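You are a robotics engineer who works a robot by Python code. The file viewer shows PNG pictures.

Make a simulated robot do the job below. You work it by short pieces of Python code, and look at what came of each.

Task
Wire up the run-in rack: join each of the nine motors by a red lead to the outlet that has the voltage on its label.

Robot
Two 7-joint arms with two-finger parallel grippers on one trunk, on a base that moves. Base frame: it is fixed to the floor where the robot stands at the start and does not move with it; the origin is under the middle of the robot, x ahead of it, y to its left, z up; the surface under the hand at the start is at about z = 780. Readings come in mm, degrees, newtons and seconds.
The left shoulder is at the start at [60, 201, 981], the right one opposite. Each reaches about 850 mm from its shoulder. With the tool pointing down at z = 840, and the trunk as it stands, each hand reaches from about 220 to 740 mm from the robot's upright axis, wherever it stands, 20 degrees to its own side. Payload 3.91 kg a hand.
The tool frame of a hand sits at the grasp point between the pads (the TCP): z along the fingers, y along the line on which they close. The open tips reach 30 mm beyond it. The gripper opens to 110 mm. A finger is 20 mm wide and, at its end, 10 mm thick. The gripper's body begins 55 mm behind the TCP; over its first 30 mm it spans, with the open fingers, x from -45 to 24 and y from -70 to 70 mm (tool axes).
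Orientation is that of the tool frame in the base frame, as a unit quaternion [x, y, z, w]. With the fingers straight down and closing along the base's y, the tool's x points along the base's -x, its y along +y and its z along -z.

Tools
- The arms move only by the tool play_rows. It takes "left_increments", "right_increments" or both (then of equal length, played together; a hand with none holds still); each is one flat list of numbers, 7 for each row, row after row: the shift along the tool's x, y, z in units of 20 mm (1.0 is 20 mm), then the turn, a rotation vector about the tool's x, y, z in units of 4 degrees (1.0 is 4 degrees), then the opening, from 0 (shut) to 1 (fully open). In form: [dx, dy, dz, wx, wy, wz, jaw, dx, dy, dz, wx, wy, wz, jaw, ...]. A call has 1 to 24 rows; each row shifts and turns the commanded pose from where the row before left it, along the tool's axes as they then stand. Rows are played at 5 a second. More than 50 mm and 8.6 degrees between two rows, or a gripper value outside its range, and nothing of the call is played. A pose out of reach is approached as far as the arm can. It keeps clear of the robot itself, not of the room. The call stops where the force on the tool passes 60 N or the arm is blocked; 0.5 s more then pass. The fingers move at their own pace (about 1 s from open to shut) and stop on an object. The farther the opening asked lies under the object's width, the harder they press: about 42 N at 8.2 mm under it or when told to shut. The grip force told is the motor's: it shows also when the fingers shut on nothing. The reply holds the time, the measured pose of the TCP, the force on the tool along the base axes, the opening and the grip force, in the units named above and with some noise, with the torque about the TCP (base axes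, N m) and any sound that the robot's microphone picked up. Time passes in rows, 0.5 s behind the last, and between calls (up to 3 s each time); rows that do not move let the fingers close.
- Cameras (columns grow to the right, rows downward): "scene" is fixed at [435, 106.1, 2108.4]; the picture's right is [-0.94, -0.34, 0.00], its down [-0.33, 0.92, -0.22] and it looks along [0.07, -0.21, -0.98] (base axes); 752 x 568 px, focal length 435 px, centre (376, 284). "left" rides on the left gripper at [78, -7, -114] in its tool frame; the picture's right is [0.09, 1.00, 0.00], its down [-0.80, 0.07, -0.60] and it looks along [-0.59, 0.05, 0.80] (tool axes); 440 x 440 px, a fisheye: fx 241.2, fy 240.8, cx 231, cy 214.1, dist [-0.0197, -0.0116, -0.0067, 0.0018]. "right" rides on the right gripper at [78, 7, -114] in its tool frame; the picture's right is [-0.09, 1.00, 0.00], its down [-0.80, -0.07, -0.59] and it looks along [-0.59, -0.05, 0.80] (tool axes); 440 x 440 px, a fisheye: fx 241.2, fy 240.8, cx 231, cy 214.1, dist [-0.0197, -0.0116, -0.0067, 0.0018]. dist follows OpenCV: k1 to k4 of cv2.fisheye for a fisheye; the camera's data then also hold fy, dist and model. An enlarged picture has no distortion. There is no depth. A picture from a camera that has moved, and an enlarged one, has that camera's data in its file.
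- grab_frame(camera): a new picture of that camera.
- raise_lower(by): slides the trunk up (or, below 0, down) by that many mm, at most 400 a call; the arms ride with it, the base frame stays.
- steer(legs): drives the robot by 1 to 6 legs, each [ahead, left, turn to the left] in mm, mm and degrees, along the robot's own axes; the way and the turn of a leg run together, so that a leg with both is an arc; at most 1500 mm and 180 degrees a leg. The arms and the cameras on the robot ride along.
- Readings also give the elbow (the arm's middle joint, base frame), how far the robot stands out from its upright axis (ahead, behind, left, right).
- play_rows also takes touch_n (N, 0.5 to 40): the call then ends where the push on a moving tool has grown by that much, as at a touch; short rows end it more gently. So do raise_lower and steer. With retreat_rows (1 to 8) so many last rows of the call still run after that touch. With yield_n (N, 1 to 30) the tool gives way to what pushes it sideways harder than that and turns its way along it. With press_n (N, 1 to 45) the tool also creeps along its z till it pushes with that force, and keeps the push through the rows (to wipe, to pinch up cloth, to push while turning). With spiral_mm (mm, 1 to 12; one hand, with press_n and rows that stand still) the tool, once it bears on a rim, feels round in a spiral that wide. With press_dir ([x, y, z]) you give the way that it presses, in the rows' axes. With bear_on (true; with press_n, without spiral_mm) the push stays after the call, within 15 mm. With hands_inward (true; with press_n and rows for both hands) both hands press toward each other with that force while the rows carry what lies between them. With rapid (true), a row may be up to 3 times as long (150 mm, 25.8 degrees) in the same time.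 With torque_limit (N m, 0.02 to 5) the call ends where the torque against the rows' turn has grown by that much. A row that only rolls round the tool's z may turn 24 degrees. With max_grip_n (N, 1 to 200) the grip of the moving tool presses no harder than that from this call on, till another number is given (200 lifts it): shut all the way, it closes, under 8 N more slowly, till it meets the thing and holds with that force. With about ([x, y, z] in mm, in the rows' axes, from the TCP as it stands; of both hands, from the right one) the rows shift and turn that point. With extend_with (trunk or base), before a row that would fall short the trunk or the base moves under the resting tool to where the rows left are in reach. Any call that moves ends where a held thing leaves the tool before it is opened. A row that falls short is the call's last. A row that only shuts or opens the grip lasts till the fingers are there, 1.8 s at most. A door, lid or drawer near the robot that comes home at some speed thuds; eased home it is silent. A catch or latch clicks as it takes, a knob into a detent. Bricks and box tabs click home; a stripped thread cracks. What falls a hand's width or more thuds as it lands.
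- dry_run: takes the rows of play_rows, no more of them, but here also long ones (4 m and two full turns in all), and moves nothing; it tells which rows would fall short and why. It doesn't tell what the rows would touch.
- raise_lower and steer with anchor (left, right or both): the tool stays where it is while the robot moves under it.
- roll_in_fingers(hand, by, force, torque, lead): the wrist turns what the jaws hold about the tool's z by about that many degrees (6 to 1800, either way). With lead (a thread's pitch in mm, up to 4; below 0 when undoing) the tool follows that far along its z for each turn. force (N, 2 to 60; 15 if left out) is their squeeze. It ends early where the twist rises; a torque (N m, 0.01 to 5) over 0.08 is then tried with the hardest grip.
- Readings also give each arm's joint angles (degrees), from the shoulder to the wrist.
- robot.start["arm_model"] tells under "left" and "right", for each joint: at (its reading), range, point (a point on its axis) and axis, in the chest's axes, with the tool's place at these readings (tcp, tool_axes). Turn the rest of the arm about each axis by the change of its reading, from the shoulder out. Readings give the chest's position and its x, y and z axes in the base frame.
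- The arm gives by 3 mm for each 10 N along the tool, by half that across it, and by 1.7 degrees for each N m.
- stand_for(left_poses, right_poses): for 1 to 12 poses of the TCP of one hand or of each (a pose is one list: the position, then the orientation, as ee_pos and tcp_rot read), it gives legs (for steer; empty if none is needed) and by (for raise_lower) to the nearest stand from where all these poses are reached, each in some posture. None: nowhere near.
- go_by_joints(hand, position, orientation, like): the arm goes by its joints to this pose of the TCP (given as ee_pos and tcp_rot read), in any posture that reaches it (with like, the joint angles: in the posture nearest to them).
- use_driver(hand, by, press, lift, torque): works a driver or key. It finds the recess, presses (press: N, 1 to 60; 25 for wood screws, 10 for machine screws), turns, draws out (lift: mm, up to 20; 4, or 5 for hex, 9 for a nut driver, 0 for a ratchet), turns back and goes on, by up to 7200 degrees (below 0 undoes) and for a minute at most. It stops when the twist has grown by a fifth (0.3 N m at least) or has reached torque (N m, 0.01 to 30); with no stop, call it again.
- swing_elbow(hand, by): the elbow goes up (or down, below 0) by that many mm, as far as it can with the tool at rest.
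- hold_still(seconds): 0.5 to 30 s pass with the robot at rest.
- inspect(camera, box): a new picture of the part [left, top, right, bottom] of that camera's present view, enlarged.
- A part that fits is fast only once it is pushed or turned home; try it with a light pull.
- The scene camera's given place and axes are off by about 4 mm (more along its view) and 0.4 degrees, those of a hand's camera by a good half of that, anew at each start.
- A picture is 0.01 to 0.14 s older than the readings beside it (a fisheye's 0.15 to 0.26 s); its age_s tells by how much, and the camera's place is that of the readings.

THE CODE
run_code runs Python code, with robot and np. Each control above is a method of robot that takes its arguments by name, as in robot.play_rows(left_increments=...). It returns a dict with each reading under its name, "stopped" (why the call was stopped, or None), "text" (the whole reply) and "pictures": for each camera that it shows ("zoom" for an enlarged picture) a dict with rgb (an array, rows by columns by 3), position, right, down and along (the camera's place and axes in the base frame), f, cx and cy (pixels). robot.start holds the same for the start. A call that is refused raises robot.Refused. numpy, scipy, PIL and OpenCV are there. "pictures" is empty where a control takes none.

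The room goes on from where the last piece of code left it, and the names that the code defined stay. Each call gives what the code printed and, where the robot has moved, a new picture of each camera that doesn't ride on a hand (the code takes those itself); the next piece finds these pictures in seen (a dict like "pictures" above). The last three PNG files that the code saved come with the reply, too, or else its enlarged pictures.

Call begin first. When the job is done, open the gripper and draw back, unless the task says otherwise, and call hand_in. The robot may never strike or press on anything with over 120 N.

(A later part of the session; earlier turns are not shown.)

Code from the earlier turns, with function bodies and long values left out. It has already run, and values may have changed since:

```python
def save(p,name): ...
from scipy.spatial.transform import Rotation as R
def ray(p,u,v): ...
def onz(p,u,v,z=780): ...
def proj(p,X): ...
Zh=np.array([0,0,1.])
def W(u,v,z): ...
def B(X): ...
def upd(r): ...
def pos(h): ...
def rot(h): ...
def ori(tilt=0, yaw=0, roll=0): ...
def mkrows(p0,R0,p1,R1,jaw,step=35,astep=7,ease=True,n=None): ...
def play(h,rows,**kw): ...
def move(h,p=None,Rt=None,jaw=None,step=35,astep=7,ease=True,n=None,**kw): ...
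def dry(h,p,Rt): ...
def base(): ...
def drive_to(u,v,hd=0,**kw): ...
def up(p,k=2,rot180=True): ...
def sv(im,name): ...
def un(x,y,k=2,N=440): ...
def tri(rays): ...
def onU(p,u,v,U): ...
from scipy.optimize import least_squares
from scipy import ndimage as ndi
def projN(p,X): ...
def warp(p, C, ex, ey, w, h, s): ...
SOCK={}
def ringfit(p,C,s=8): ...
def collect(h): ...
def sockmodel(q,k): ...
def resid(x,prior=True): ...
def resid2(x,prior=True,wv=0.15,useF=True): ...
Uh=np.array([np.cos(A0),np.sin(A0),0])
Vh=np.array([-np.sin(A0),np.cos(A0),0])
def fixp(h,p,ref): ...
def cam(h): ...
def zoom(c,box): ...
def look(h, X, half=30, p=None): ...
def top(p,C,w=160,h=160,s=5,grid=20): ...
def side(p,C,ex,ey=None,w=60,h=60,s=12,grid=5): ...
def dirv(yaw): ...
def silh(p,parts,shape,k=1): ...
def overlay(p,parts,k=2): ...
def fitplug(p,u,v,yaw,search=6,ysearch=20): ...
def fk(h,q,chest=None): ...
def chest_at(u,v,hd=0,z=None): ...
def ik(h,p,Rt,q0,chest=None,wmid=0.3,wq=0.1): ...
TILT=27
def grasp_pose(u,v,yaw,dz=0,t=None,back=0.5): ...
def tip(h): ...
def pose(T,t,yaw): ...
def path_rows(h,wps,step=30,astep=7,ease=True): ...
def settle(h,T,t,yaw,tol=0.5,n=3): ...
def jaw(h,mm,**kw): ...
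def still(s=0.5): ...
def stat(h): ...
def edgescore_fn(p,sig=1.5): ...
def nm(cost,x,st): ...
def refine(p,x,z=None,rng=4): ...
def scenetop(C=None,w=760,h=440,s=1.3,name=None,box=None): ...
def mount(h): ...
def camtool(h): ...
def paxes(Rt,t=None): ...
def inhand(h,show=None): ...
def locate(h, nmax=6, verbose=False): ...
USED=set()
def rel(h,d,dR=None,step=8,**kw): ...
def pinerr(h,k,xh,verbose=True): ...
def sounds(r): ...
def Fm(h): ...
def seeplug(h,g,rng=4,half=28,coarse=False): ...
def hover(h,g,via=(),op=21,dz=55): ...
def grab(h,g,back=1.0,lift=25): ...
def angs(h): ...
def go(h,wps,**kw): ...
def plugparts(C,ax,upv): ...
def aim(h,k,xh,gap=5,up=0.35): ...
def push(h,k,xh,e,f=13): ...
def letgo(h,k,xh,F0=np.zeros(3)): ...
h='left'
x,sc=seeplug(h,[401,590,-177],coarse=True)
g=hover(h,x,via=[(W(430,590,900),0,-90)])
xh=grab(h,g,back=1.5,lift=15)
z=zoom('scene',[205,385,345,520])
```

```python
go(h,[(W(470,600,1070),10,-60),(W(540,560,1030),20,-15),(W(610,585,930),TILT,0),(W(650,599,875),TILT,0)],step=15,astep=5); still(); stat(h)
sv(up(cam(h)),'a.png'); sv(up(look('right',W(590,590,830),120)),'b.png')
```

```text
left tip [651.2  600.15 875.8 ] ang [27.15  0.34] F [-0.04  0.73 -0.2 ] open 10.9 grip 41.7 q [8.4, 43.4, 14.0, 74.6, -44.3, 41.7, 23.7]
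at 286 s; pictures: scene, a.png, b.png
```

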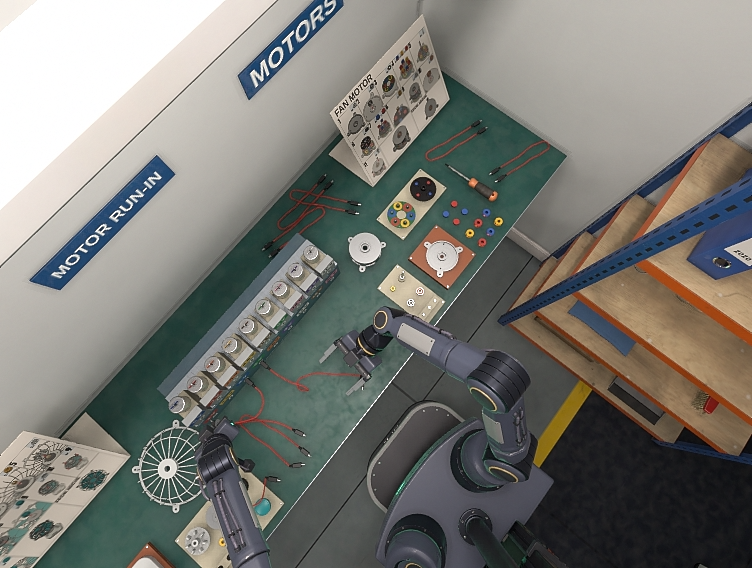

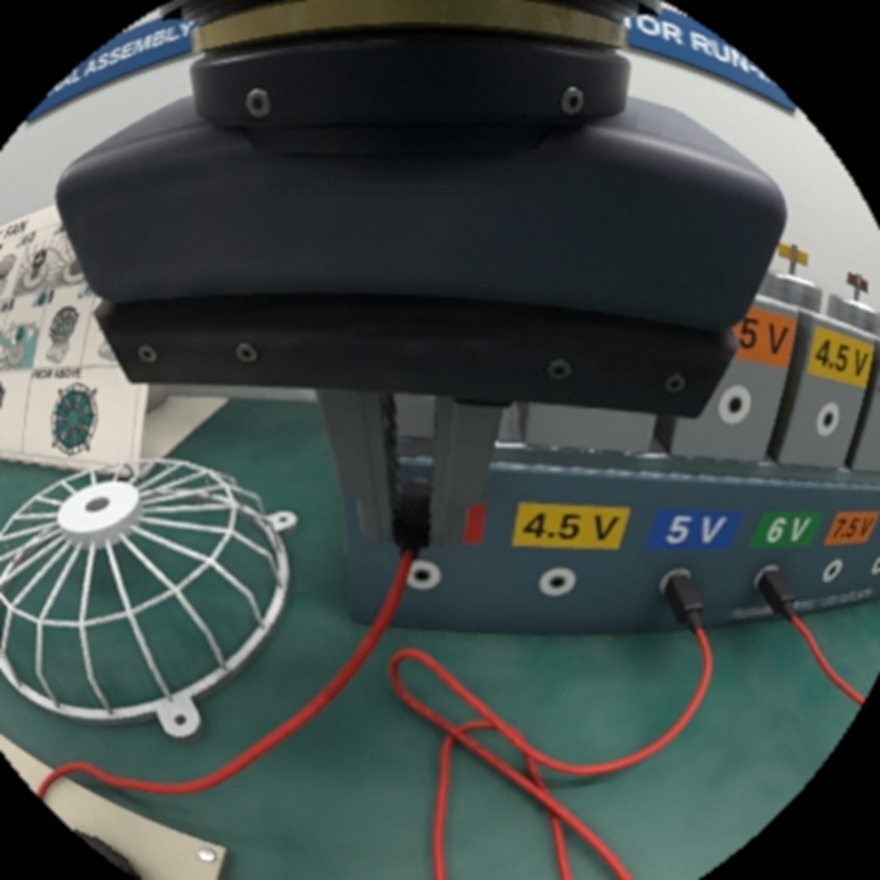

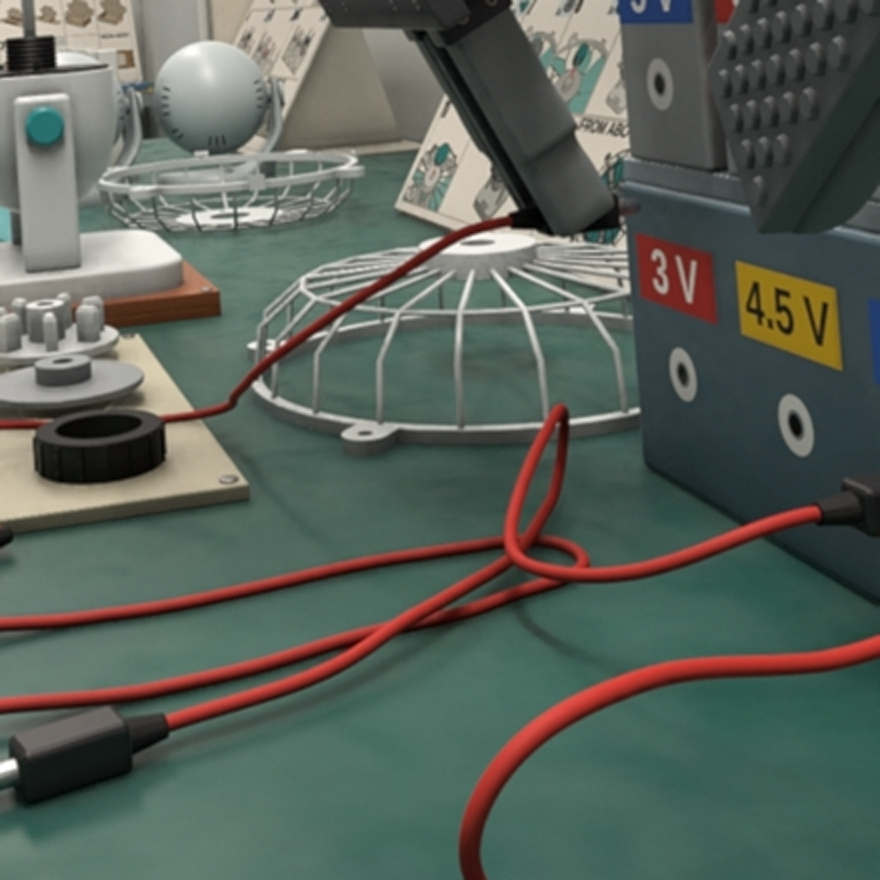

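```python
def insert(h,k,img='c.png'):
    xh,sc=inhand(h); print(' in hand',xh,round(sc,2)); e=aim(h,k,xh); stat(h); sv(up(look(h,SOCK[k],45)),img)
    if np.hypot(e[1],e[2])>0.9: print('aim off'); return False
    e,snap,F0=push(h,k,xh,e)
    if e[0]>8.3: return letgo(h,k,xh,F0)
    print('not in'); return False
ok=insert('left','o0')
if ok:
    go('left',[(W(600,590,930),20,0),(W(540,600,950),-10,0)],jaw=1); still(); p=cam('left'); sv(top(p,W(530,580,783),360,360,2.4),'b.png')
sv(up(look('right',W(590,590,830),120)),'a.png')
```

```text
in hand [1.   0.36] 0.8
  aim [-7.43  1.32 -1.23] 1 0.4
  aim [-5.01 -0.48  0.64] 1 0.39
  aim [-5.69 -0.03  0.31] 1 0.39
left tip [654.76 597.2  819.56] ang [27.38 -0.38] F [ 0.44 -0.06  0.4 ] open 10.9 grip 42.7 q [8.9, 48.5, 11.1, 75.5, -46.3, 34.7, 25.6]
STOPPED: stopped in row 21 (left hand): the force on the tool changed by as much as was asked; the commanded pose now lies on the row's line, as far along as the tool got
  push ['heard: snap'] F [-3.23  0.14  0.46] pin [ 9.34 -0.    0.12]
  pull [ 4.94 -0.61 -0.99] pin [8.33 0.22 0.64]
NOT HOME
at 300 s; pictures: scene, c.png, a.png
```

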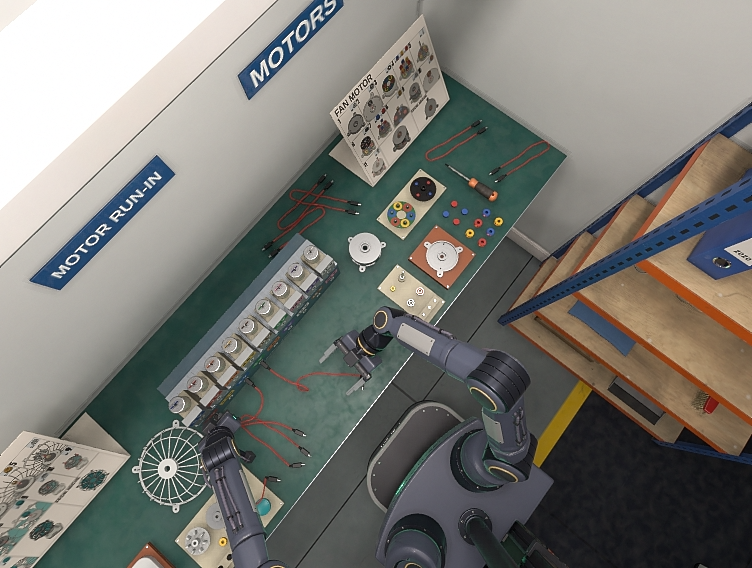

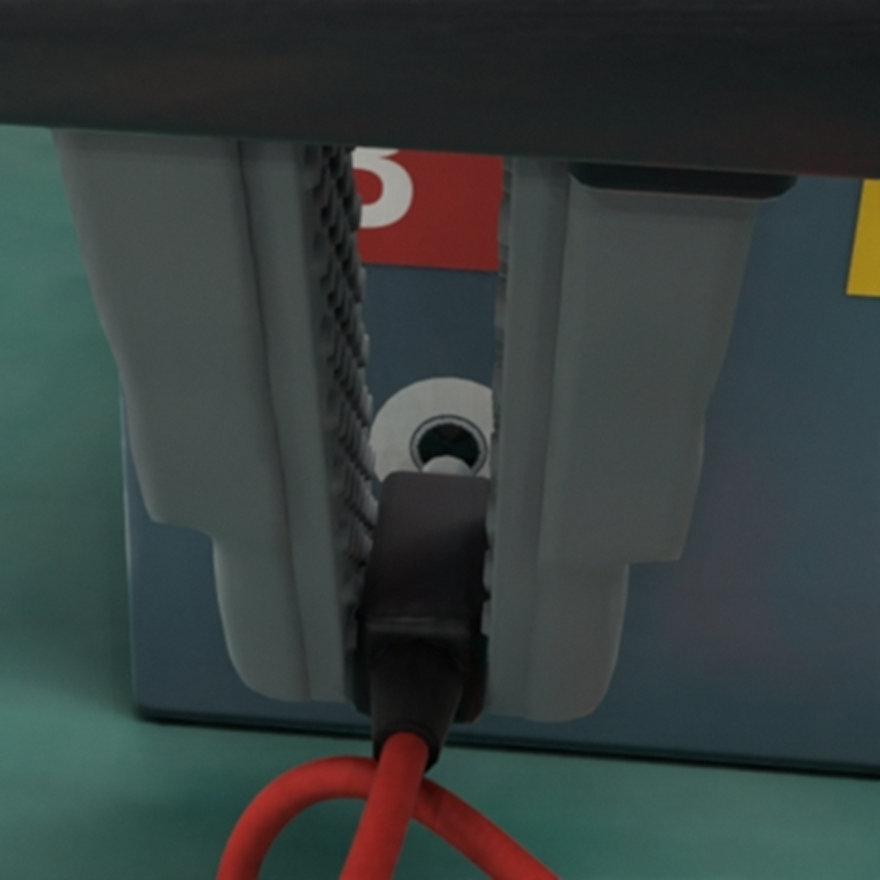

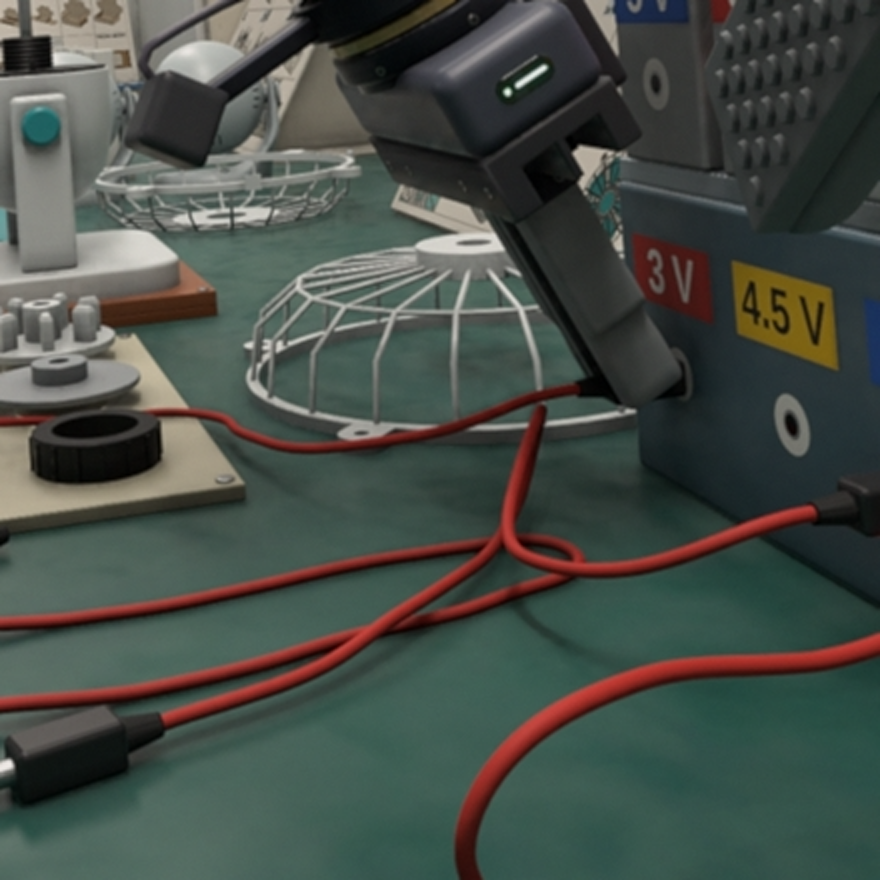

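```python
r=rel(h,Uh*7,step=1,touch_n=15); print(sounds(r),Fm(h),pinerr(h,'o0',xh,True)[0])
def relax(h,F0=np.zeros(3),target=1.2):
    for i in range(14):
        F=Fm(h)-F0
        if F[0]>target: break
        rel(h,-Uh*float(np.clip((target+0.5-F[0])*0.16,0.4,1.6))+Zh*np.clip(F[2]*0.08,-.4,.4)+Vh*np.clip(F[1]*0.08,-.4,.4),step=2)
    return F
print(relax(h,target=-1),pinerr(h,'o0',xh,True)[0])
jaw(h,22); still(); rel(h,-rot(h).apply([0,0,35]),step=10); USED.add('o0')
go('left',[(W(600,590,930),20,0),(W(560,600,950),-10,0)],jaw=1); still(); p=cam('left'); sv(top(p,W(530,580,783),360,360,2.4),'b.png')
sv(side(look('right',SOCK['o0']-10*Uh,30),SOCK['o0'],Uh),'a.png')
```

```text
STOPPED: stopped in row 7 (left hand): the force on the tool changed by as much as was asked; the commanded pose now lies on the row's line, as far along as the tool got
   locate ['o1'] [ 0.04 -0.04  0.08] [-0. -0. -0.] res 0.0008464087427171307
[] [-2.64 -0.11  0.04] [7.64 0.63 1.01]
   locate ['o1'] [-0.13 -0.28 -0.04] [-0.    0.01 -0.01] res 0.002228473785407914
[ 0.92 -0.81 -0.21] [8.98 0.12 0.31]
at 311 s; pictures: scene, b.png, a.png
```

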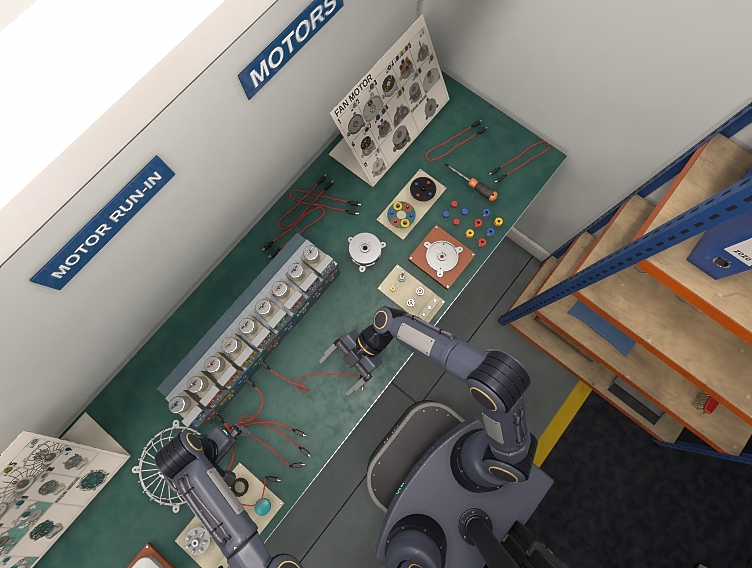

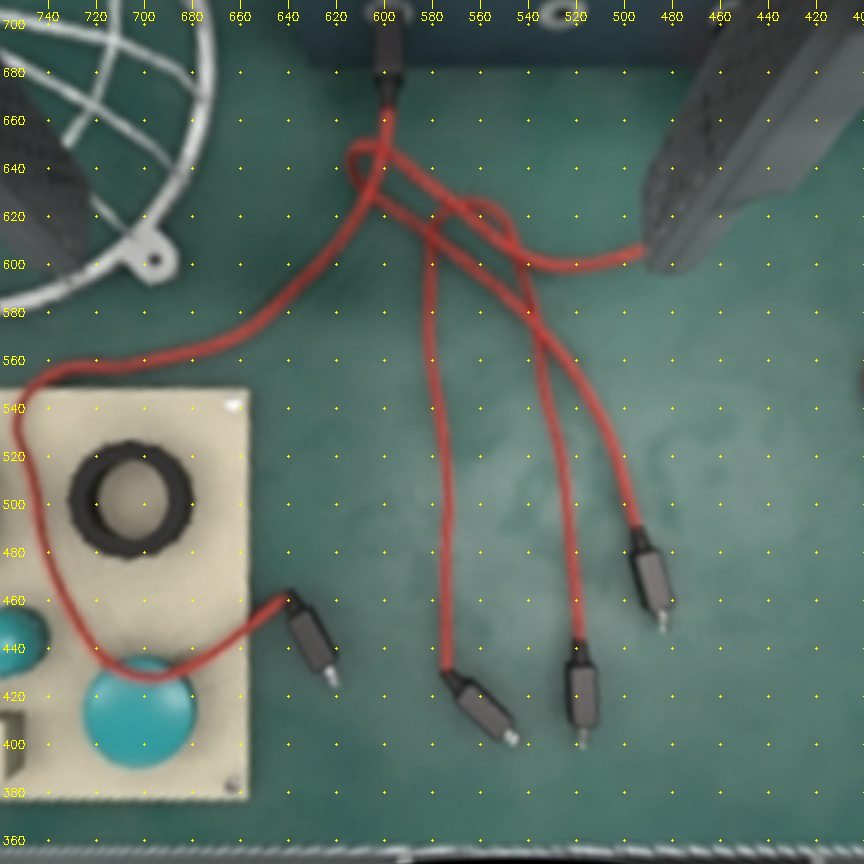

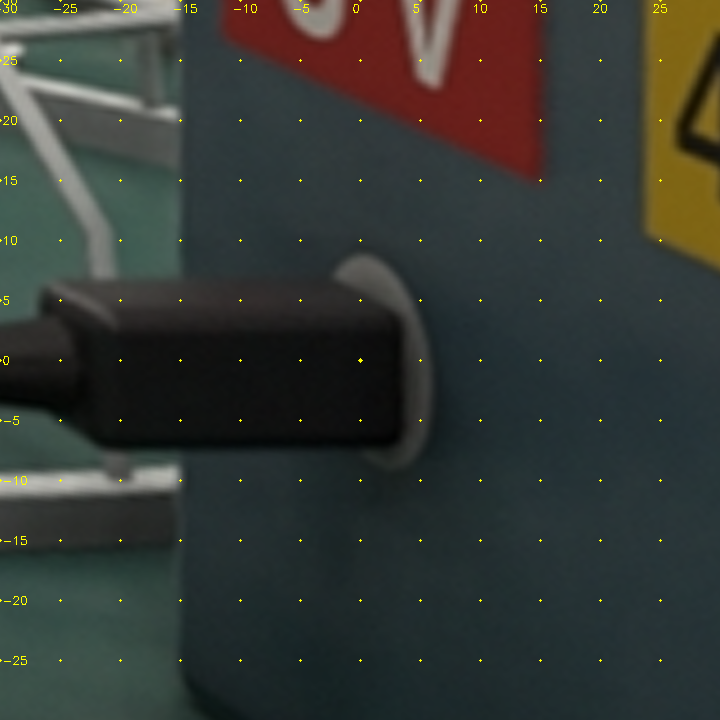

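```python
go('right',[(W(470,180,980),55,70)])
x,sc=seeplug(h,[415,558,-136],coarse=True); print(x,sc)
g=hover(h,x,via=[(W(440,570,900),0,-70)])
xh=grab(h,g,back=1.5,lift=15); sv(inhand.im,'a.png')
if xh is not None:
    go(h,[(W(330,570,820),TILT,-150),(W(300,570,880),20,-150),(W(360,550,1000),10,-110)],step=12); still(); stat(h); sv(up(cam('right')),'b.png')
    z=zoom('scene',[205,365,365,520]); sv(top(z,W(520,540,783),340,380,2.4,20),'c.png')
```

```text
[ 417.06  560.01 -133.61] 0.9437026975346382
hover fit [ 418.16  559.83 -133.85] 0.87
left tip [417.57 559.65 841.3 ] ang [  27.13 -133.55] F [-0.41 -0.04 -0.2 ] open 20.9 grip 0.0 q [35.2, 45.6, 45.5, 88.2, -29.2, 78.4, -112.9]
 low fit [ 417.1   560.13 -133.93] 0.85 [-0.54 -0.44  0.  ]
STOPPED: stopped in row 8 (left hand): the force on the tool changed by as much as was asked; the commanded pose now lies on the row's line, as far along as the tool got
left tip [419.21 560.11 785.3 ] ang [  27.13 -133.55] F [-0.56 -0.83 -0.3 ] open 20.9 grip 0.1 q [35.5, 51.1, 42.0, 89.2, -32.9, 72.3, -113.6]
 down fit [ 415.93  558.11 -133.72] 0.89 [-0.9  -0.58  0.  ] 785.3403403492185
left tip [417.5  559.86 786.32] ang [  27.2  -133.83] F [ 0.46  0.8  -0.8 ] open 10.8 grip 41.8 q [35.4, 51.1, 42.0, 89.3, -32.9, 72.5, -113.7]
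 in hand [0.62 0.39] 0.84
left tip [360.31 549.83 999.35] ang [   9.89 -110.02] F [-0.35  0.09 -0.2 ] open 10.8 grip 42.2 q [35.7, 11.6, 52.6, 100.4, -18.8, 79.0, -87.5]
at 336 s; pictures: scene, a.png, b.png, c.png
```

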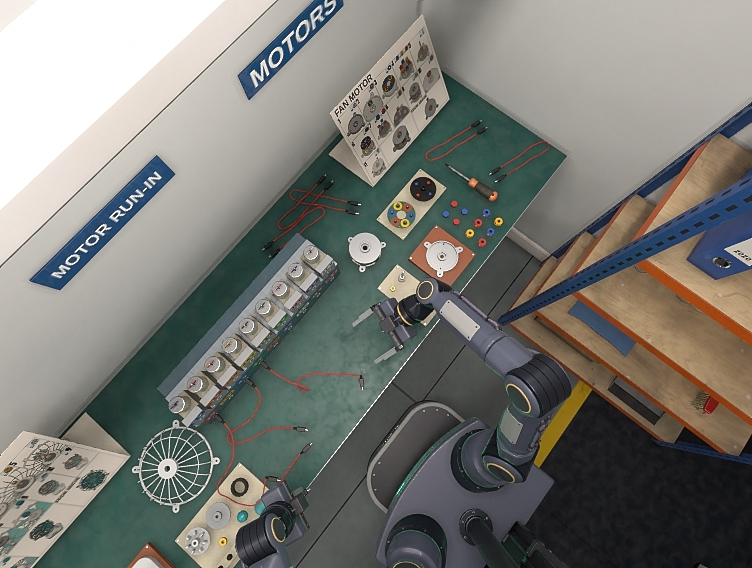

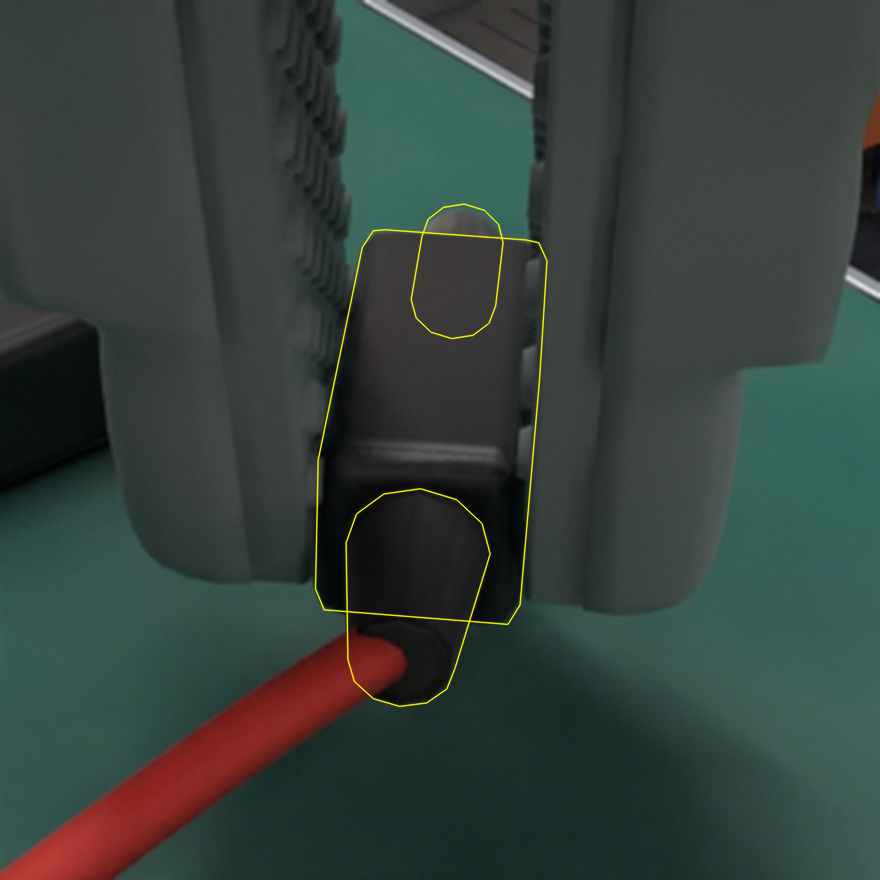

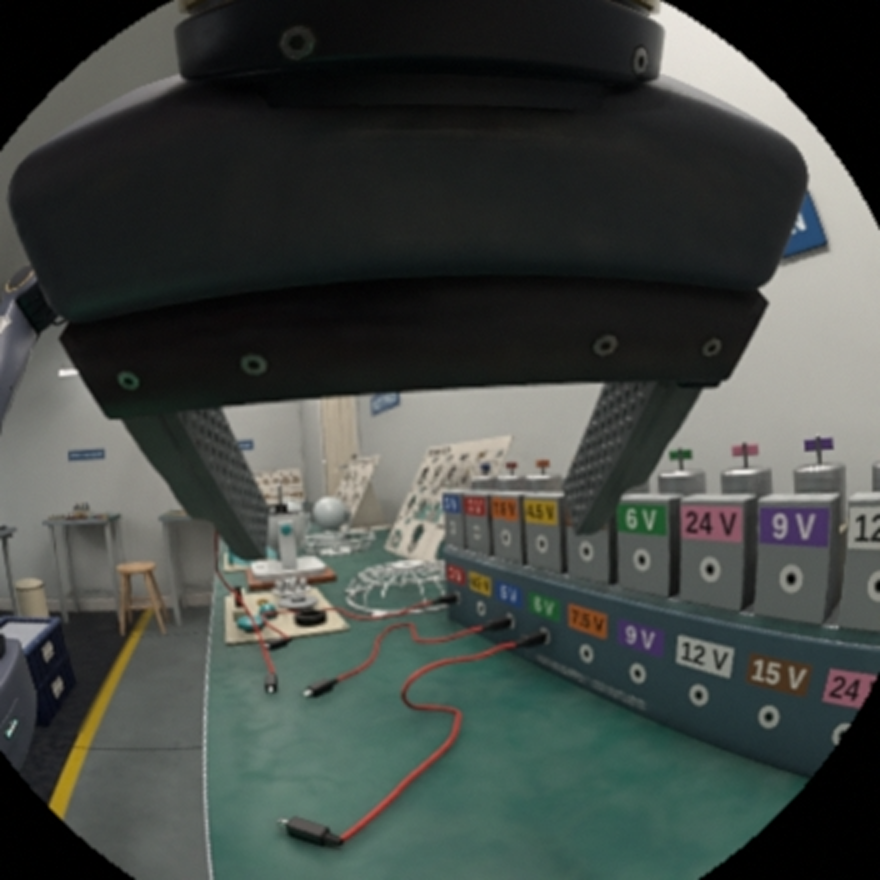

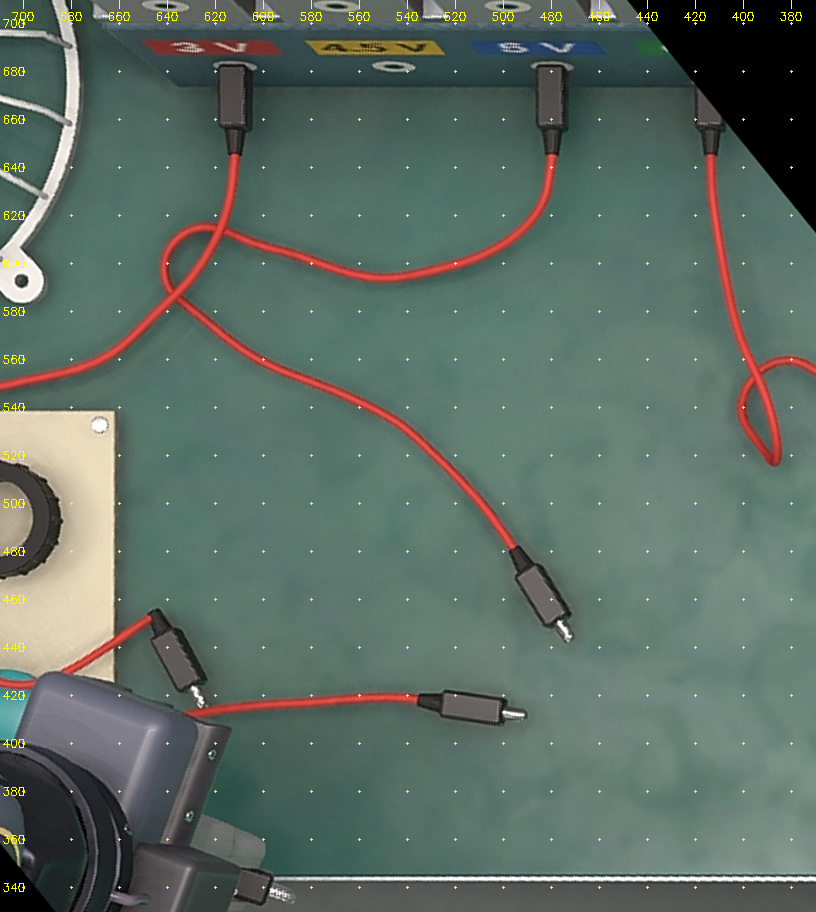

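```python
go(h,[(W(420,530,1100),15,-70),(W(440,510,1170),25,-30),(W(450,500,1240),TILT,0)],step=12,astep=5); still(2); stat(h)
go('right',[(W(470,130,1000),70,80)]); p=cam('right'); sv(up(p),'b.png')
```

```text
left tip [ 448.5   499.96 1239.21] ang [26.74  0.27] F [-0.95  0.3   0.1 ] open 10.8 grip 42.0 q [-4.7, 16.5, 44.5, 61.2, -44.9, 98.0, 33.2]
at 347 s; pictures: scene, b.png
```

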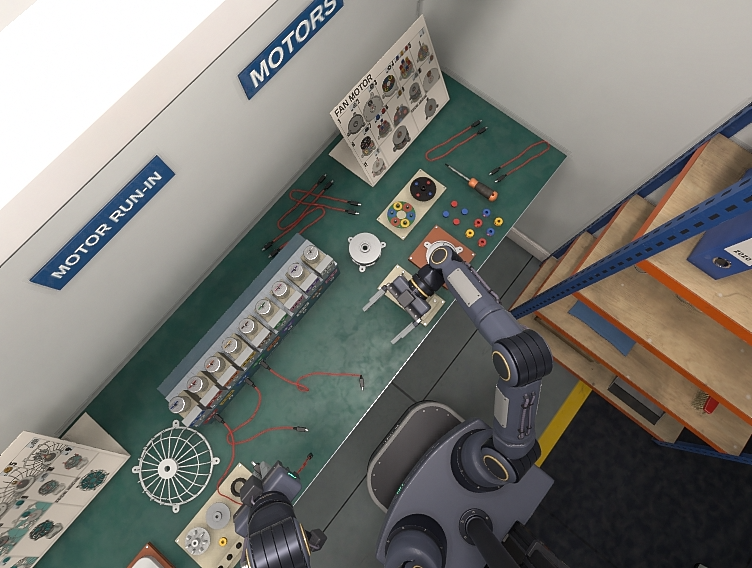

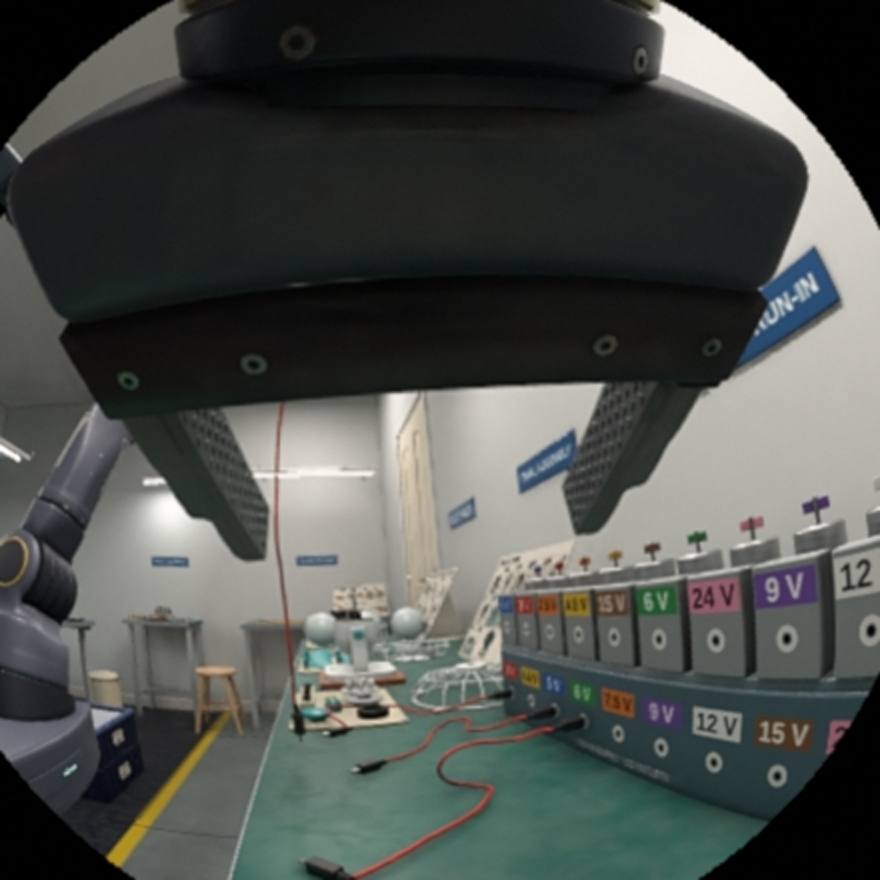

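```python
go('right',[(W(470,100,950),55,80)])
go(h,[(W(475,385,1235),TILT,0)],step=8); still(3); sv(up(cam('right')),'a.png')
go(h,[(W(480,390,1190),TILT,0),(W(510,420,1140),TILT,0),(W(550,460,1060),TILT,0),(W(595,505,950),TILT,0),(W(640,535,850),TILT,0)],step=10); still(); stat(h)
sv(up(cam('right')),'b.png'); sv(up(cam(h)),'c.png')
```

```text
left tip [637.58 533.45 848.04] ang [26.88 -0.11] F [-0.34 -0.23 -0.3 ] open 10.8 grip 42.0 q [11.8, 48.6, 29.5, 78.6, -64.1, 46.6, 41.8]
at 368 s; pictures: scene, a.png, b.png, c.png
```

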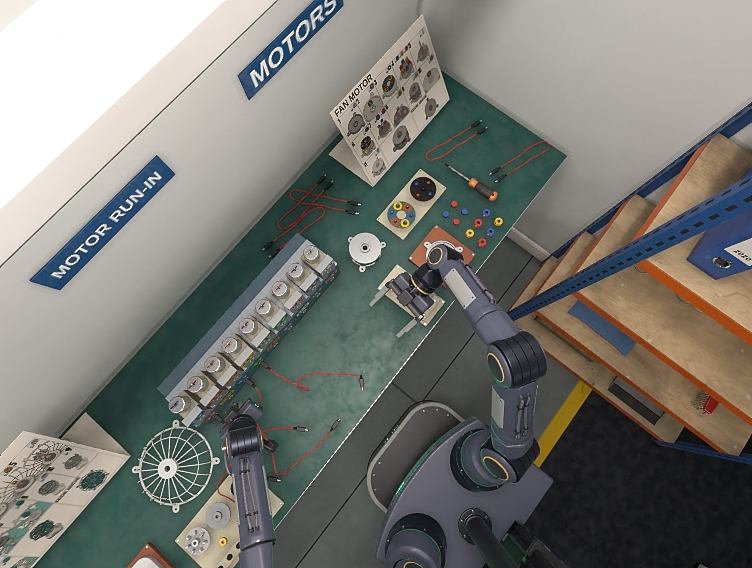

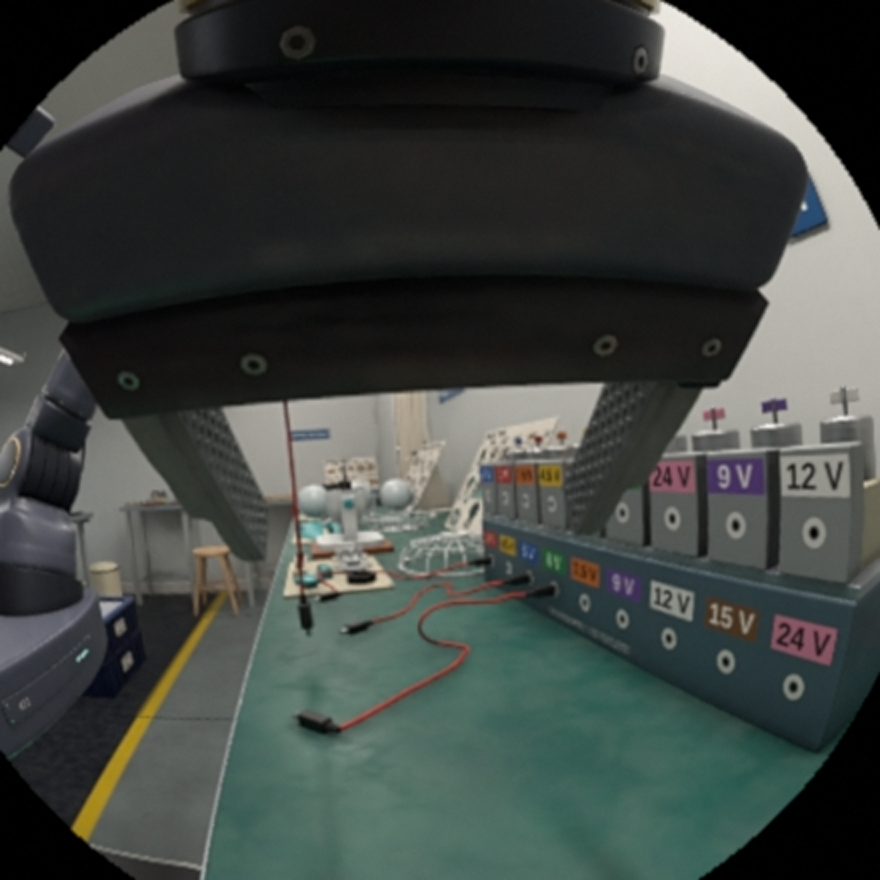

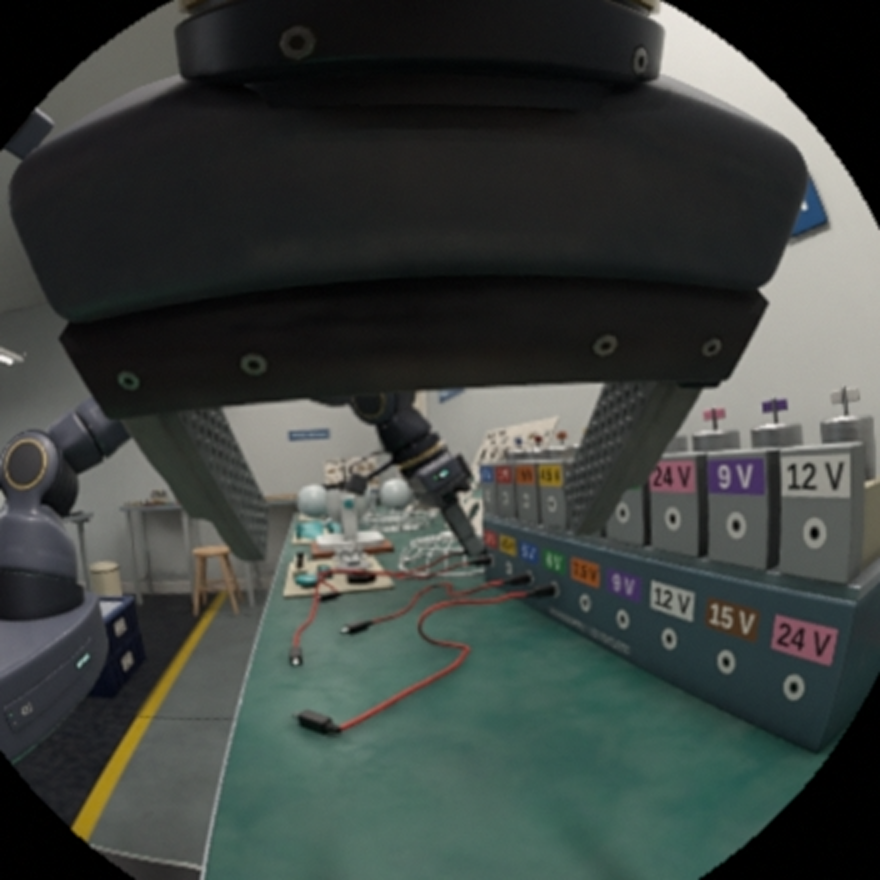

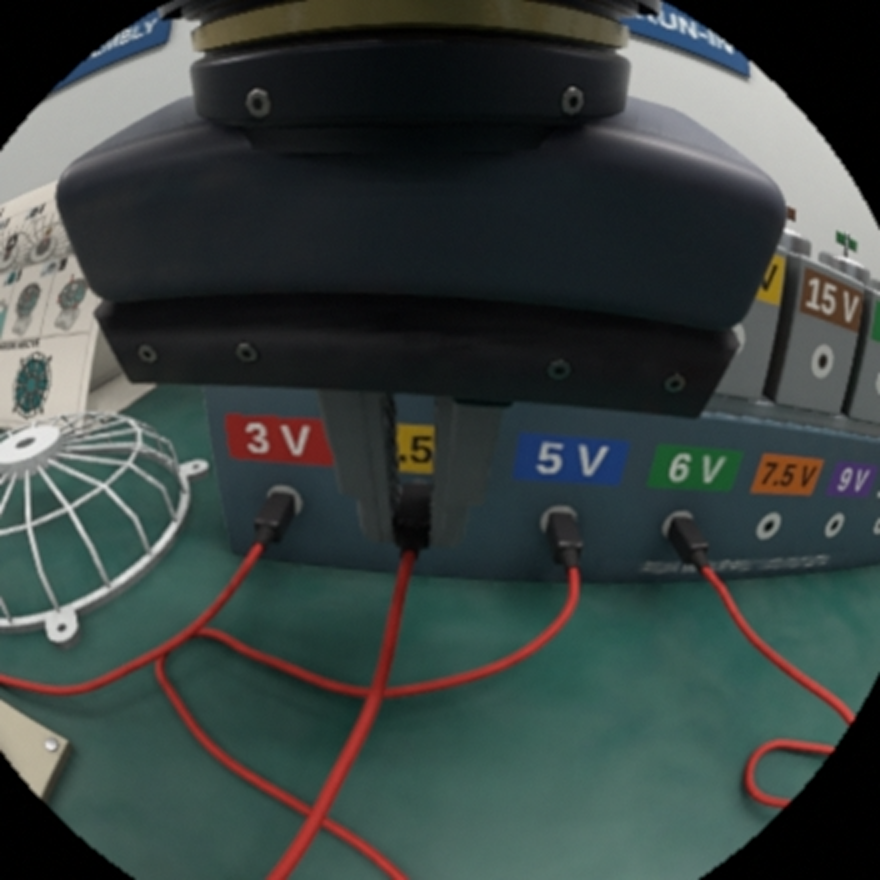

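```python
def arcfit(p,C,s=8,R0=8.47,rng=4):
    im=warp(p,C,-Vh,-Zh,36,36,s); g=ndi.gaussian_filter(im.astype(float).min(2),1.0); n=g.shape[0]; c0=(n-1)/2
    an=np.linspace(0,2*np.pi,90,endpoint=False); ca,sa=np.cos(an),np.sin(an)
    smp=lambda c,r:ndi.map_coordinates(g,[c[1]+s*r*sa,c[0]+s*r*ca],order=1)
    def good(c):
        a=np.minimum(smp(c,R0-0.8),smp(c,R0-2.2)); b=np.maximum(smp(c,R0+0.8),smp(c,R0+1.6)); return (a-b)/(a+10)
    cs=[np.array([c0+s*i,c0+s*j]) for i in np.arange(-rng,rng+.1,.4) for j in np.arange(-rng,rng+.1,.4)]
    c=max(cs,key=lambda c:np.clip(good(c),0,0.2).sum()); rs=np.arange(R0-1.4,R0+1.4,0.05)
    for it in range(3):
        m=good(c)>0.1
        if m.sum()<18: return None
        P=np.array([smp(c,r) for r in rs]).T; D=-np.gradient(ndi.gaussian_filter1d(P,2,axis=1),axis=1); D=np.clip(D-0.5*D.max(1,keepdims=True),0,None)+1e-9
        re=(D*rs).sum(1)/D.sum(1)-R0; Am=np.c_[ca,sa]
        for _ in range(3):
            q=np.linalg.lstsq(Am[m],re[m],rcond=None)[0]; rr=re-Am@q; m=m&(np.abs(rr)<max(0.15,2*np.std(rr[m])))
        c=c+s*q
    if m.sum()<18 or np.linalg.eigvalsh(Am[m].T@Am[m])[0]<3: return None
    return C+(-Vh)*(c[0]-c0)/s+(-Zh)*(c[1]-c0)/s,int(m.sum()),float(np.std(rr[m]))
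def locate(h,nmax=6,verbose=False):
    p=cam(h); T,Rt=camtool(h); obs=[]; cand=[]
    for k,C in SOCK.items():
        uv=proj(p,C); d=C-p['position']
        if not(25<uv[0]<415 and 20<uv[1]<235) or np.hypot(uv[0]-220,uv[1]-220)>203: continue
        if d@Uh/np.linalg.norm(d)<0.45: continue
        cand.append((np.linalg.norm(d),k))
    for _,k in sorted(cand):
        z=look(h,SOCK[k],25,p); f=arcfit(z,SOCK[k])
        if f and f[2]<0.12: d=f[0]-z['position']; obs.append((k,d/np.linalg.norm(d),f[1]))
        if len(obs)>=nmax: break
    o=np.array(p['position'])
    def f(x):
        Q=R.from_rotvec(np.radians(x[3:])); out=[]
        for k,d,n in obs:
            e=SOCK[k]-(o+x[:3]); dd=Q.apply(d); out+=list((e-dd*(e@dd))/(0.1 if n>60 else 0.15))
        return np.r_[out,x[:3]/1.0,x[3:]/0.12]
    s=least_squares(f,np.zeros(6),loss='soft_l1',f_scale=2); x=s.x; Q=R.from_rotvec(np.radians(x[3:]))
    if verbose: print('   locate',[(k,n) for k,_,n in obs],B(x[:3]),x[3:],'res',np.linalg.norm(s.fun[:-6].reshape(-1,3),axis=1)*0.12)
    return o+x[:3]+Q.apply(T-o),Q*Rt,len(obs)
def letgo(h,k,xh,F0=np.zeros(3)):
    F=relax(h,F0,1.2); e=pinerr(h,k,xh,False)[0]; print('  pull',F,'pin',e)
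    if e[0]<8.3 or F[0]<1.0: print('NOT HOME'); return False
    jaw(h,22); still(); rel(h,-rot(h).apply([0,0,35]),step=10); USED.add(k); return True
locate(h,verbose=True)
xh,sc=inhand(h); print(xh,sc); e=aim(h,'o1',xh); locate(h,verbose=True); sv(up(look(h,SOCK['o1'],45)),'c.png')
```

```text
locate [('o2', 50), ('o0', 41), ('o3', 44), ('o4', 24)] [ 0.99 -0.85 -0.69] [-0.04  0.01  0.03] res [0.01 0.02 0.07 0.07]
[0.39 0.37] 0.7769769331331913
  aim [-5.14  1.55 -1.14] 5 0.27
  aim [-5.07  0.62  1.31] 4 0.29
  aim [-4.56  0.06 -0.72] 5 0.28
  aim [-6.48  0.16  0.63] 5 0.3
  aim [-4.77  0.45 -0.4 ] 5 0.3
   locate [('o1', 38), ('o2', 46), ('o0', 38), ('o3', 45), ('o4', 90)] [-0.27  0.22 -0.93] [0.05 0.03 0.05] res [0.05 0.07 0.05 0.05 0.05]
at 375 s; pictures: scene, c.png
```

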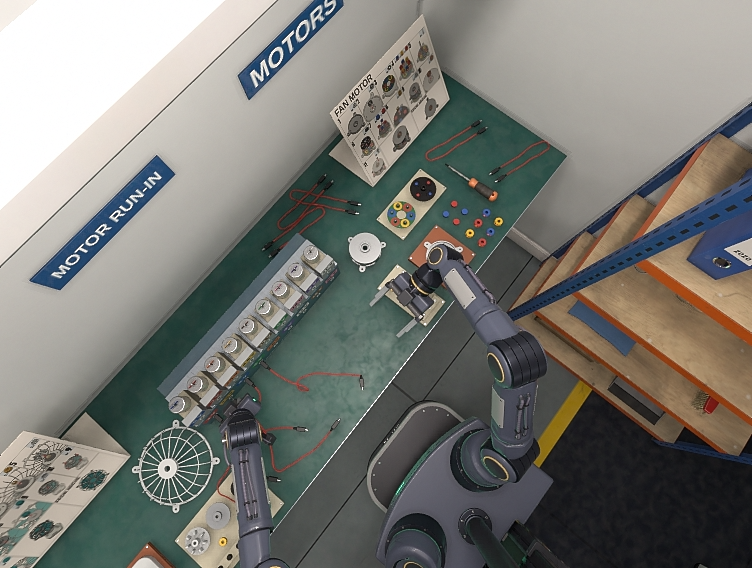

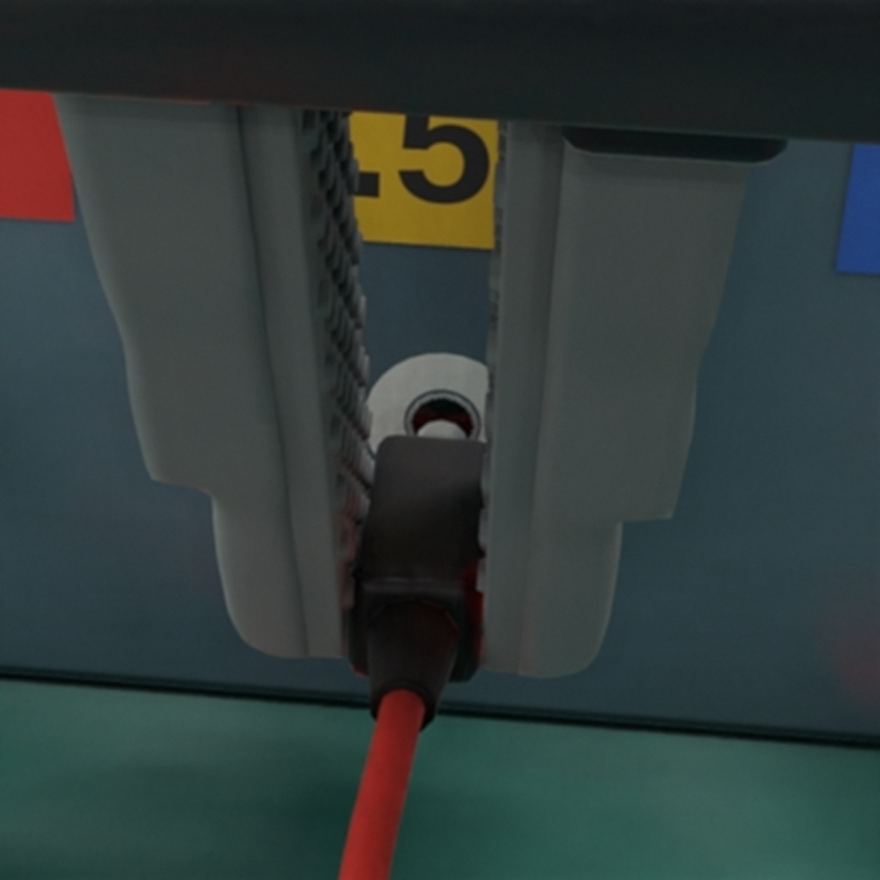

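```python
def aim(h,k,xh,gap=5,up=0.2,first=True):
    if first: go(h,[(SOCK[k]-Uh*(22.5+xh[0]+gap+2),TILT,0)],step=10); still()
    for i in range(7):
        e,dR,n=pinerr(h,k,xh,False); e[2]-=up; print('  aim',e,n,round(np.degrees(dR.magnitude()),2))
        if (np.hypot(e[1],e[2])<0.6 and dR.magnitude()<0.01) or i==6: break
        gn=0.8 if i==0 else 0.55
        rel(h,-gn*W((e[0]+gap)*(abs(e[0]+gap)>1.5),e[1],e[2]),dR if dR.magnitude()>0.007 else None); still()
    return e
e=aim(h,'o1',xh,first=False)
e,snap,F0=push(h,'o1',xh,e)
if e[0]>8.3 and letgo(h,'o1',xh,F0):
    go('left',[(W(600,540,930),20,0),(W(540,540,950),-10,0)],jaw=1); still(); p=cam('left'); sv(top(p,W(530,540,783),420,360,2.2),'b.png')
```

```text
aim [-4.4  -0.42  0.99] 5 0.23
  aim [-5.07 -0.63  0.06] 4 0.23
  aim [-4.66 -0.12 -0.85] 5 0.24
  aim [-4.71 -0.13 -0.73] 5 0.26
  aim [-4.3   0.4   0.48] 5 0.28
  aim [-4.35  0.35  0.42] 5 0.28
STOPPED: stopped in row 20 (left hand): the force on the tool changed by as much as was asked; the commanded pose now lies on the row's line, as far along as the tool got
  push ['heard: snap'] F [-2.77  0.92  0.07] pin [ 8.64 -0.03  0.43]
  pull [ 1.51  0.57 -0.74] pin [ 8.56 -0.13  0.49]
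at 394 s; pictures: scene, b.png
```

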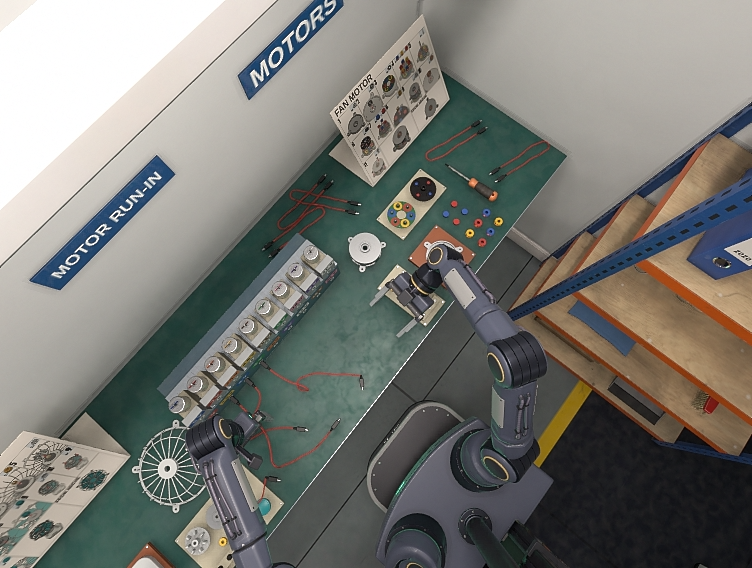

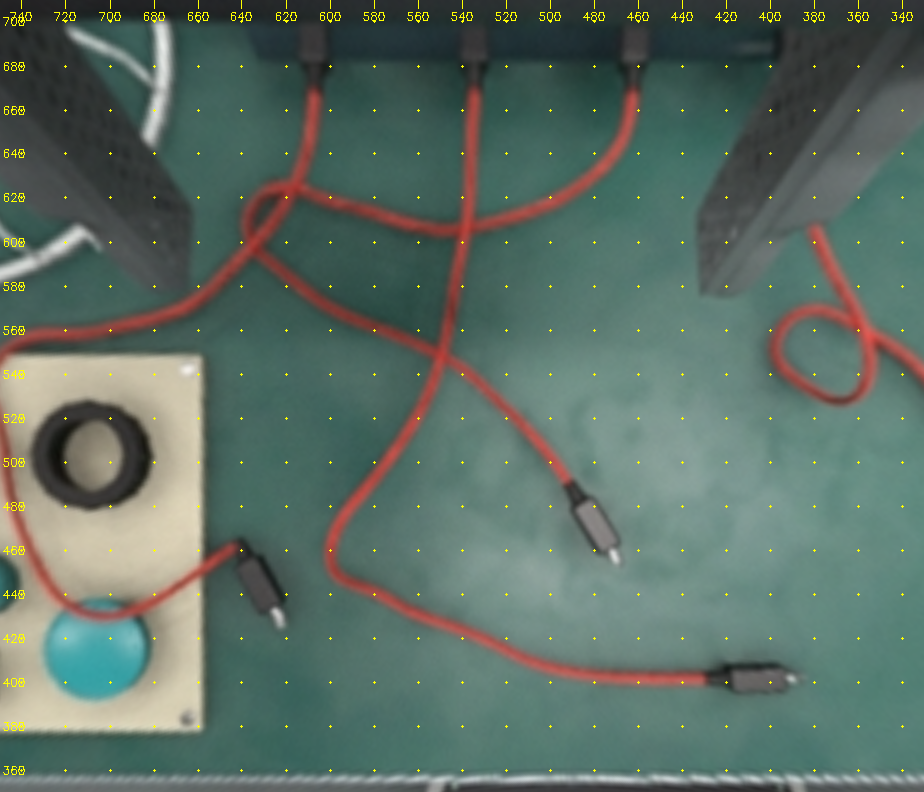

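```python
x,sc=seeplug(h,[443,631,-152],coarse=True); print(x,sc)
g=hover(h,x,via=[(W(460,610,900),0,-70)],op=18); sv(seeplug.im,'a.png')
xh=grab(h,g,back=1.0,lift=25); sv(inhand.im,'b.png')
if xh is not None:
    go(h,[(W(450,660,900),20,-140),(W(470,670,1010),15,-100)],step=12); still(); stat(h); sv(up(look('right',W(550,660,880),200)),'c.png')
```

```text
[ 445.39  631.75 -152.54] 0.9419330717677158
hover fit [ 445.79  629.64 -151.55] 0.89
left tip [444.34 633.14 839.78] ang [  27.48 -152.33] F [-0.22  0.03  0.4 ] open 18.5 grip 0.1 q [41.1, 58.1, 61.6, 73.1, -48.2, 101.0, -128.6]
 low fit [ 445.48  630.61 -151.92] 0.83 [0.56 2.04 0.  ]
STOPPED: stopped in row 9 (left hand): the force on the tool changed by as much as was asked; the commanded pose now lies on the row's line, as far along as the tool got
left tip [446.35 630.   784.13] ang [  26.82 -151.75] F [ 0.28  0.42 -0.4 ] open 18.5 grip 0.0 q [42.2, 62.7, 59.3, 74.4, -51.8, 95.4, -128.8]
 down fit [ 445.84  628.63 -152.12] 0.86 [-0.58 -0.39  0.  ] 785.5508853169351
left tip [445.97 629.56 784.33] ang [  26.82 -151.75] F [0.03 0.22 0.8 ] open 10.5 grip 42.2 q [42.3, 62.6, 59.3, 74.7, -51.7, 95.3, -128.8]
 in hand [0.86 0.67] 0.9
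left tip [ 469.33  669.23 1009.68] ang [ 14.68 -99.74] F [ 0.29 -0.53 -0.9 ] open 10.5 grip 42.2 q [43.9, 34.7, 63.2, 68.0, -35.6, 97.4, -87.0]
at 415 s; pictures: scene, a.png, b.png, c.png
```

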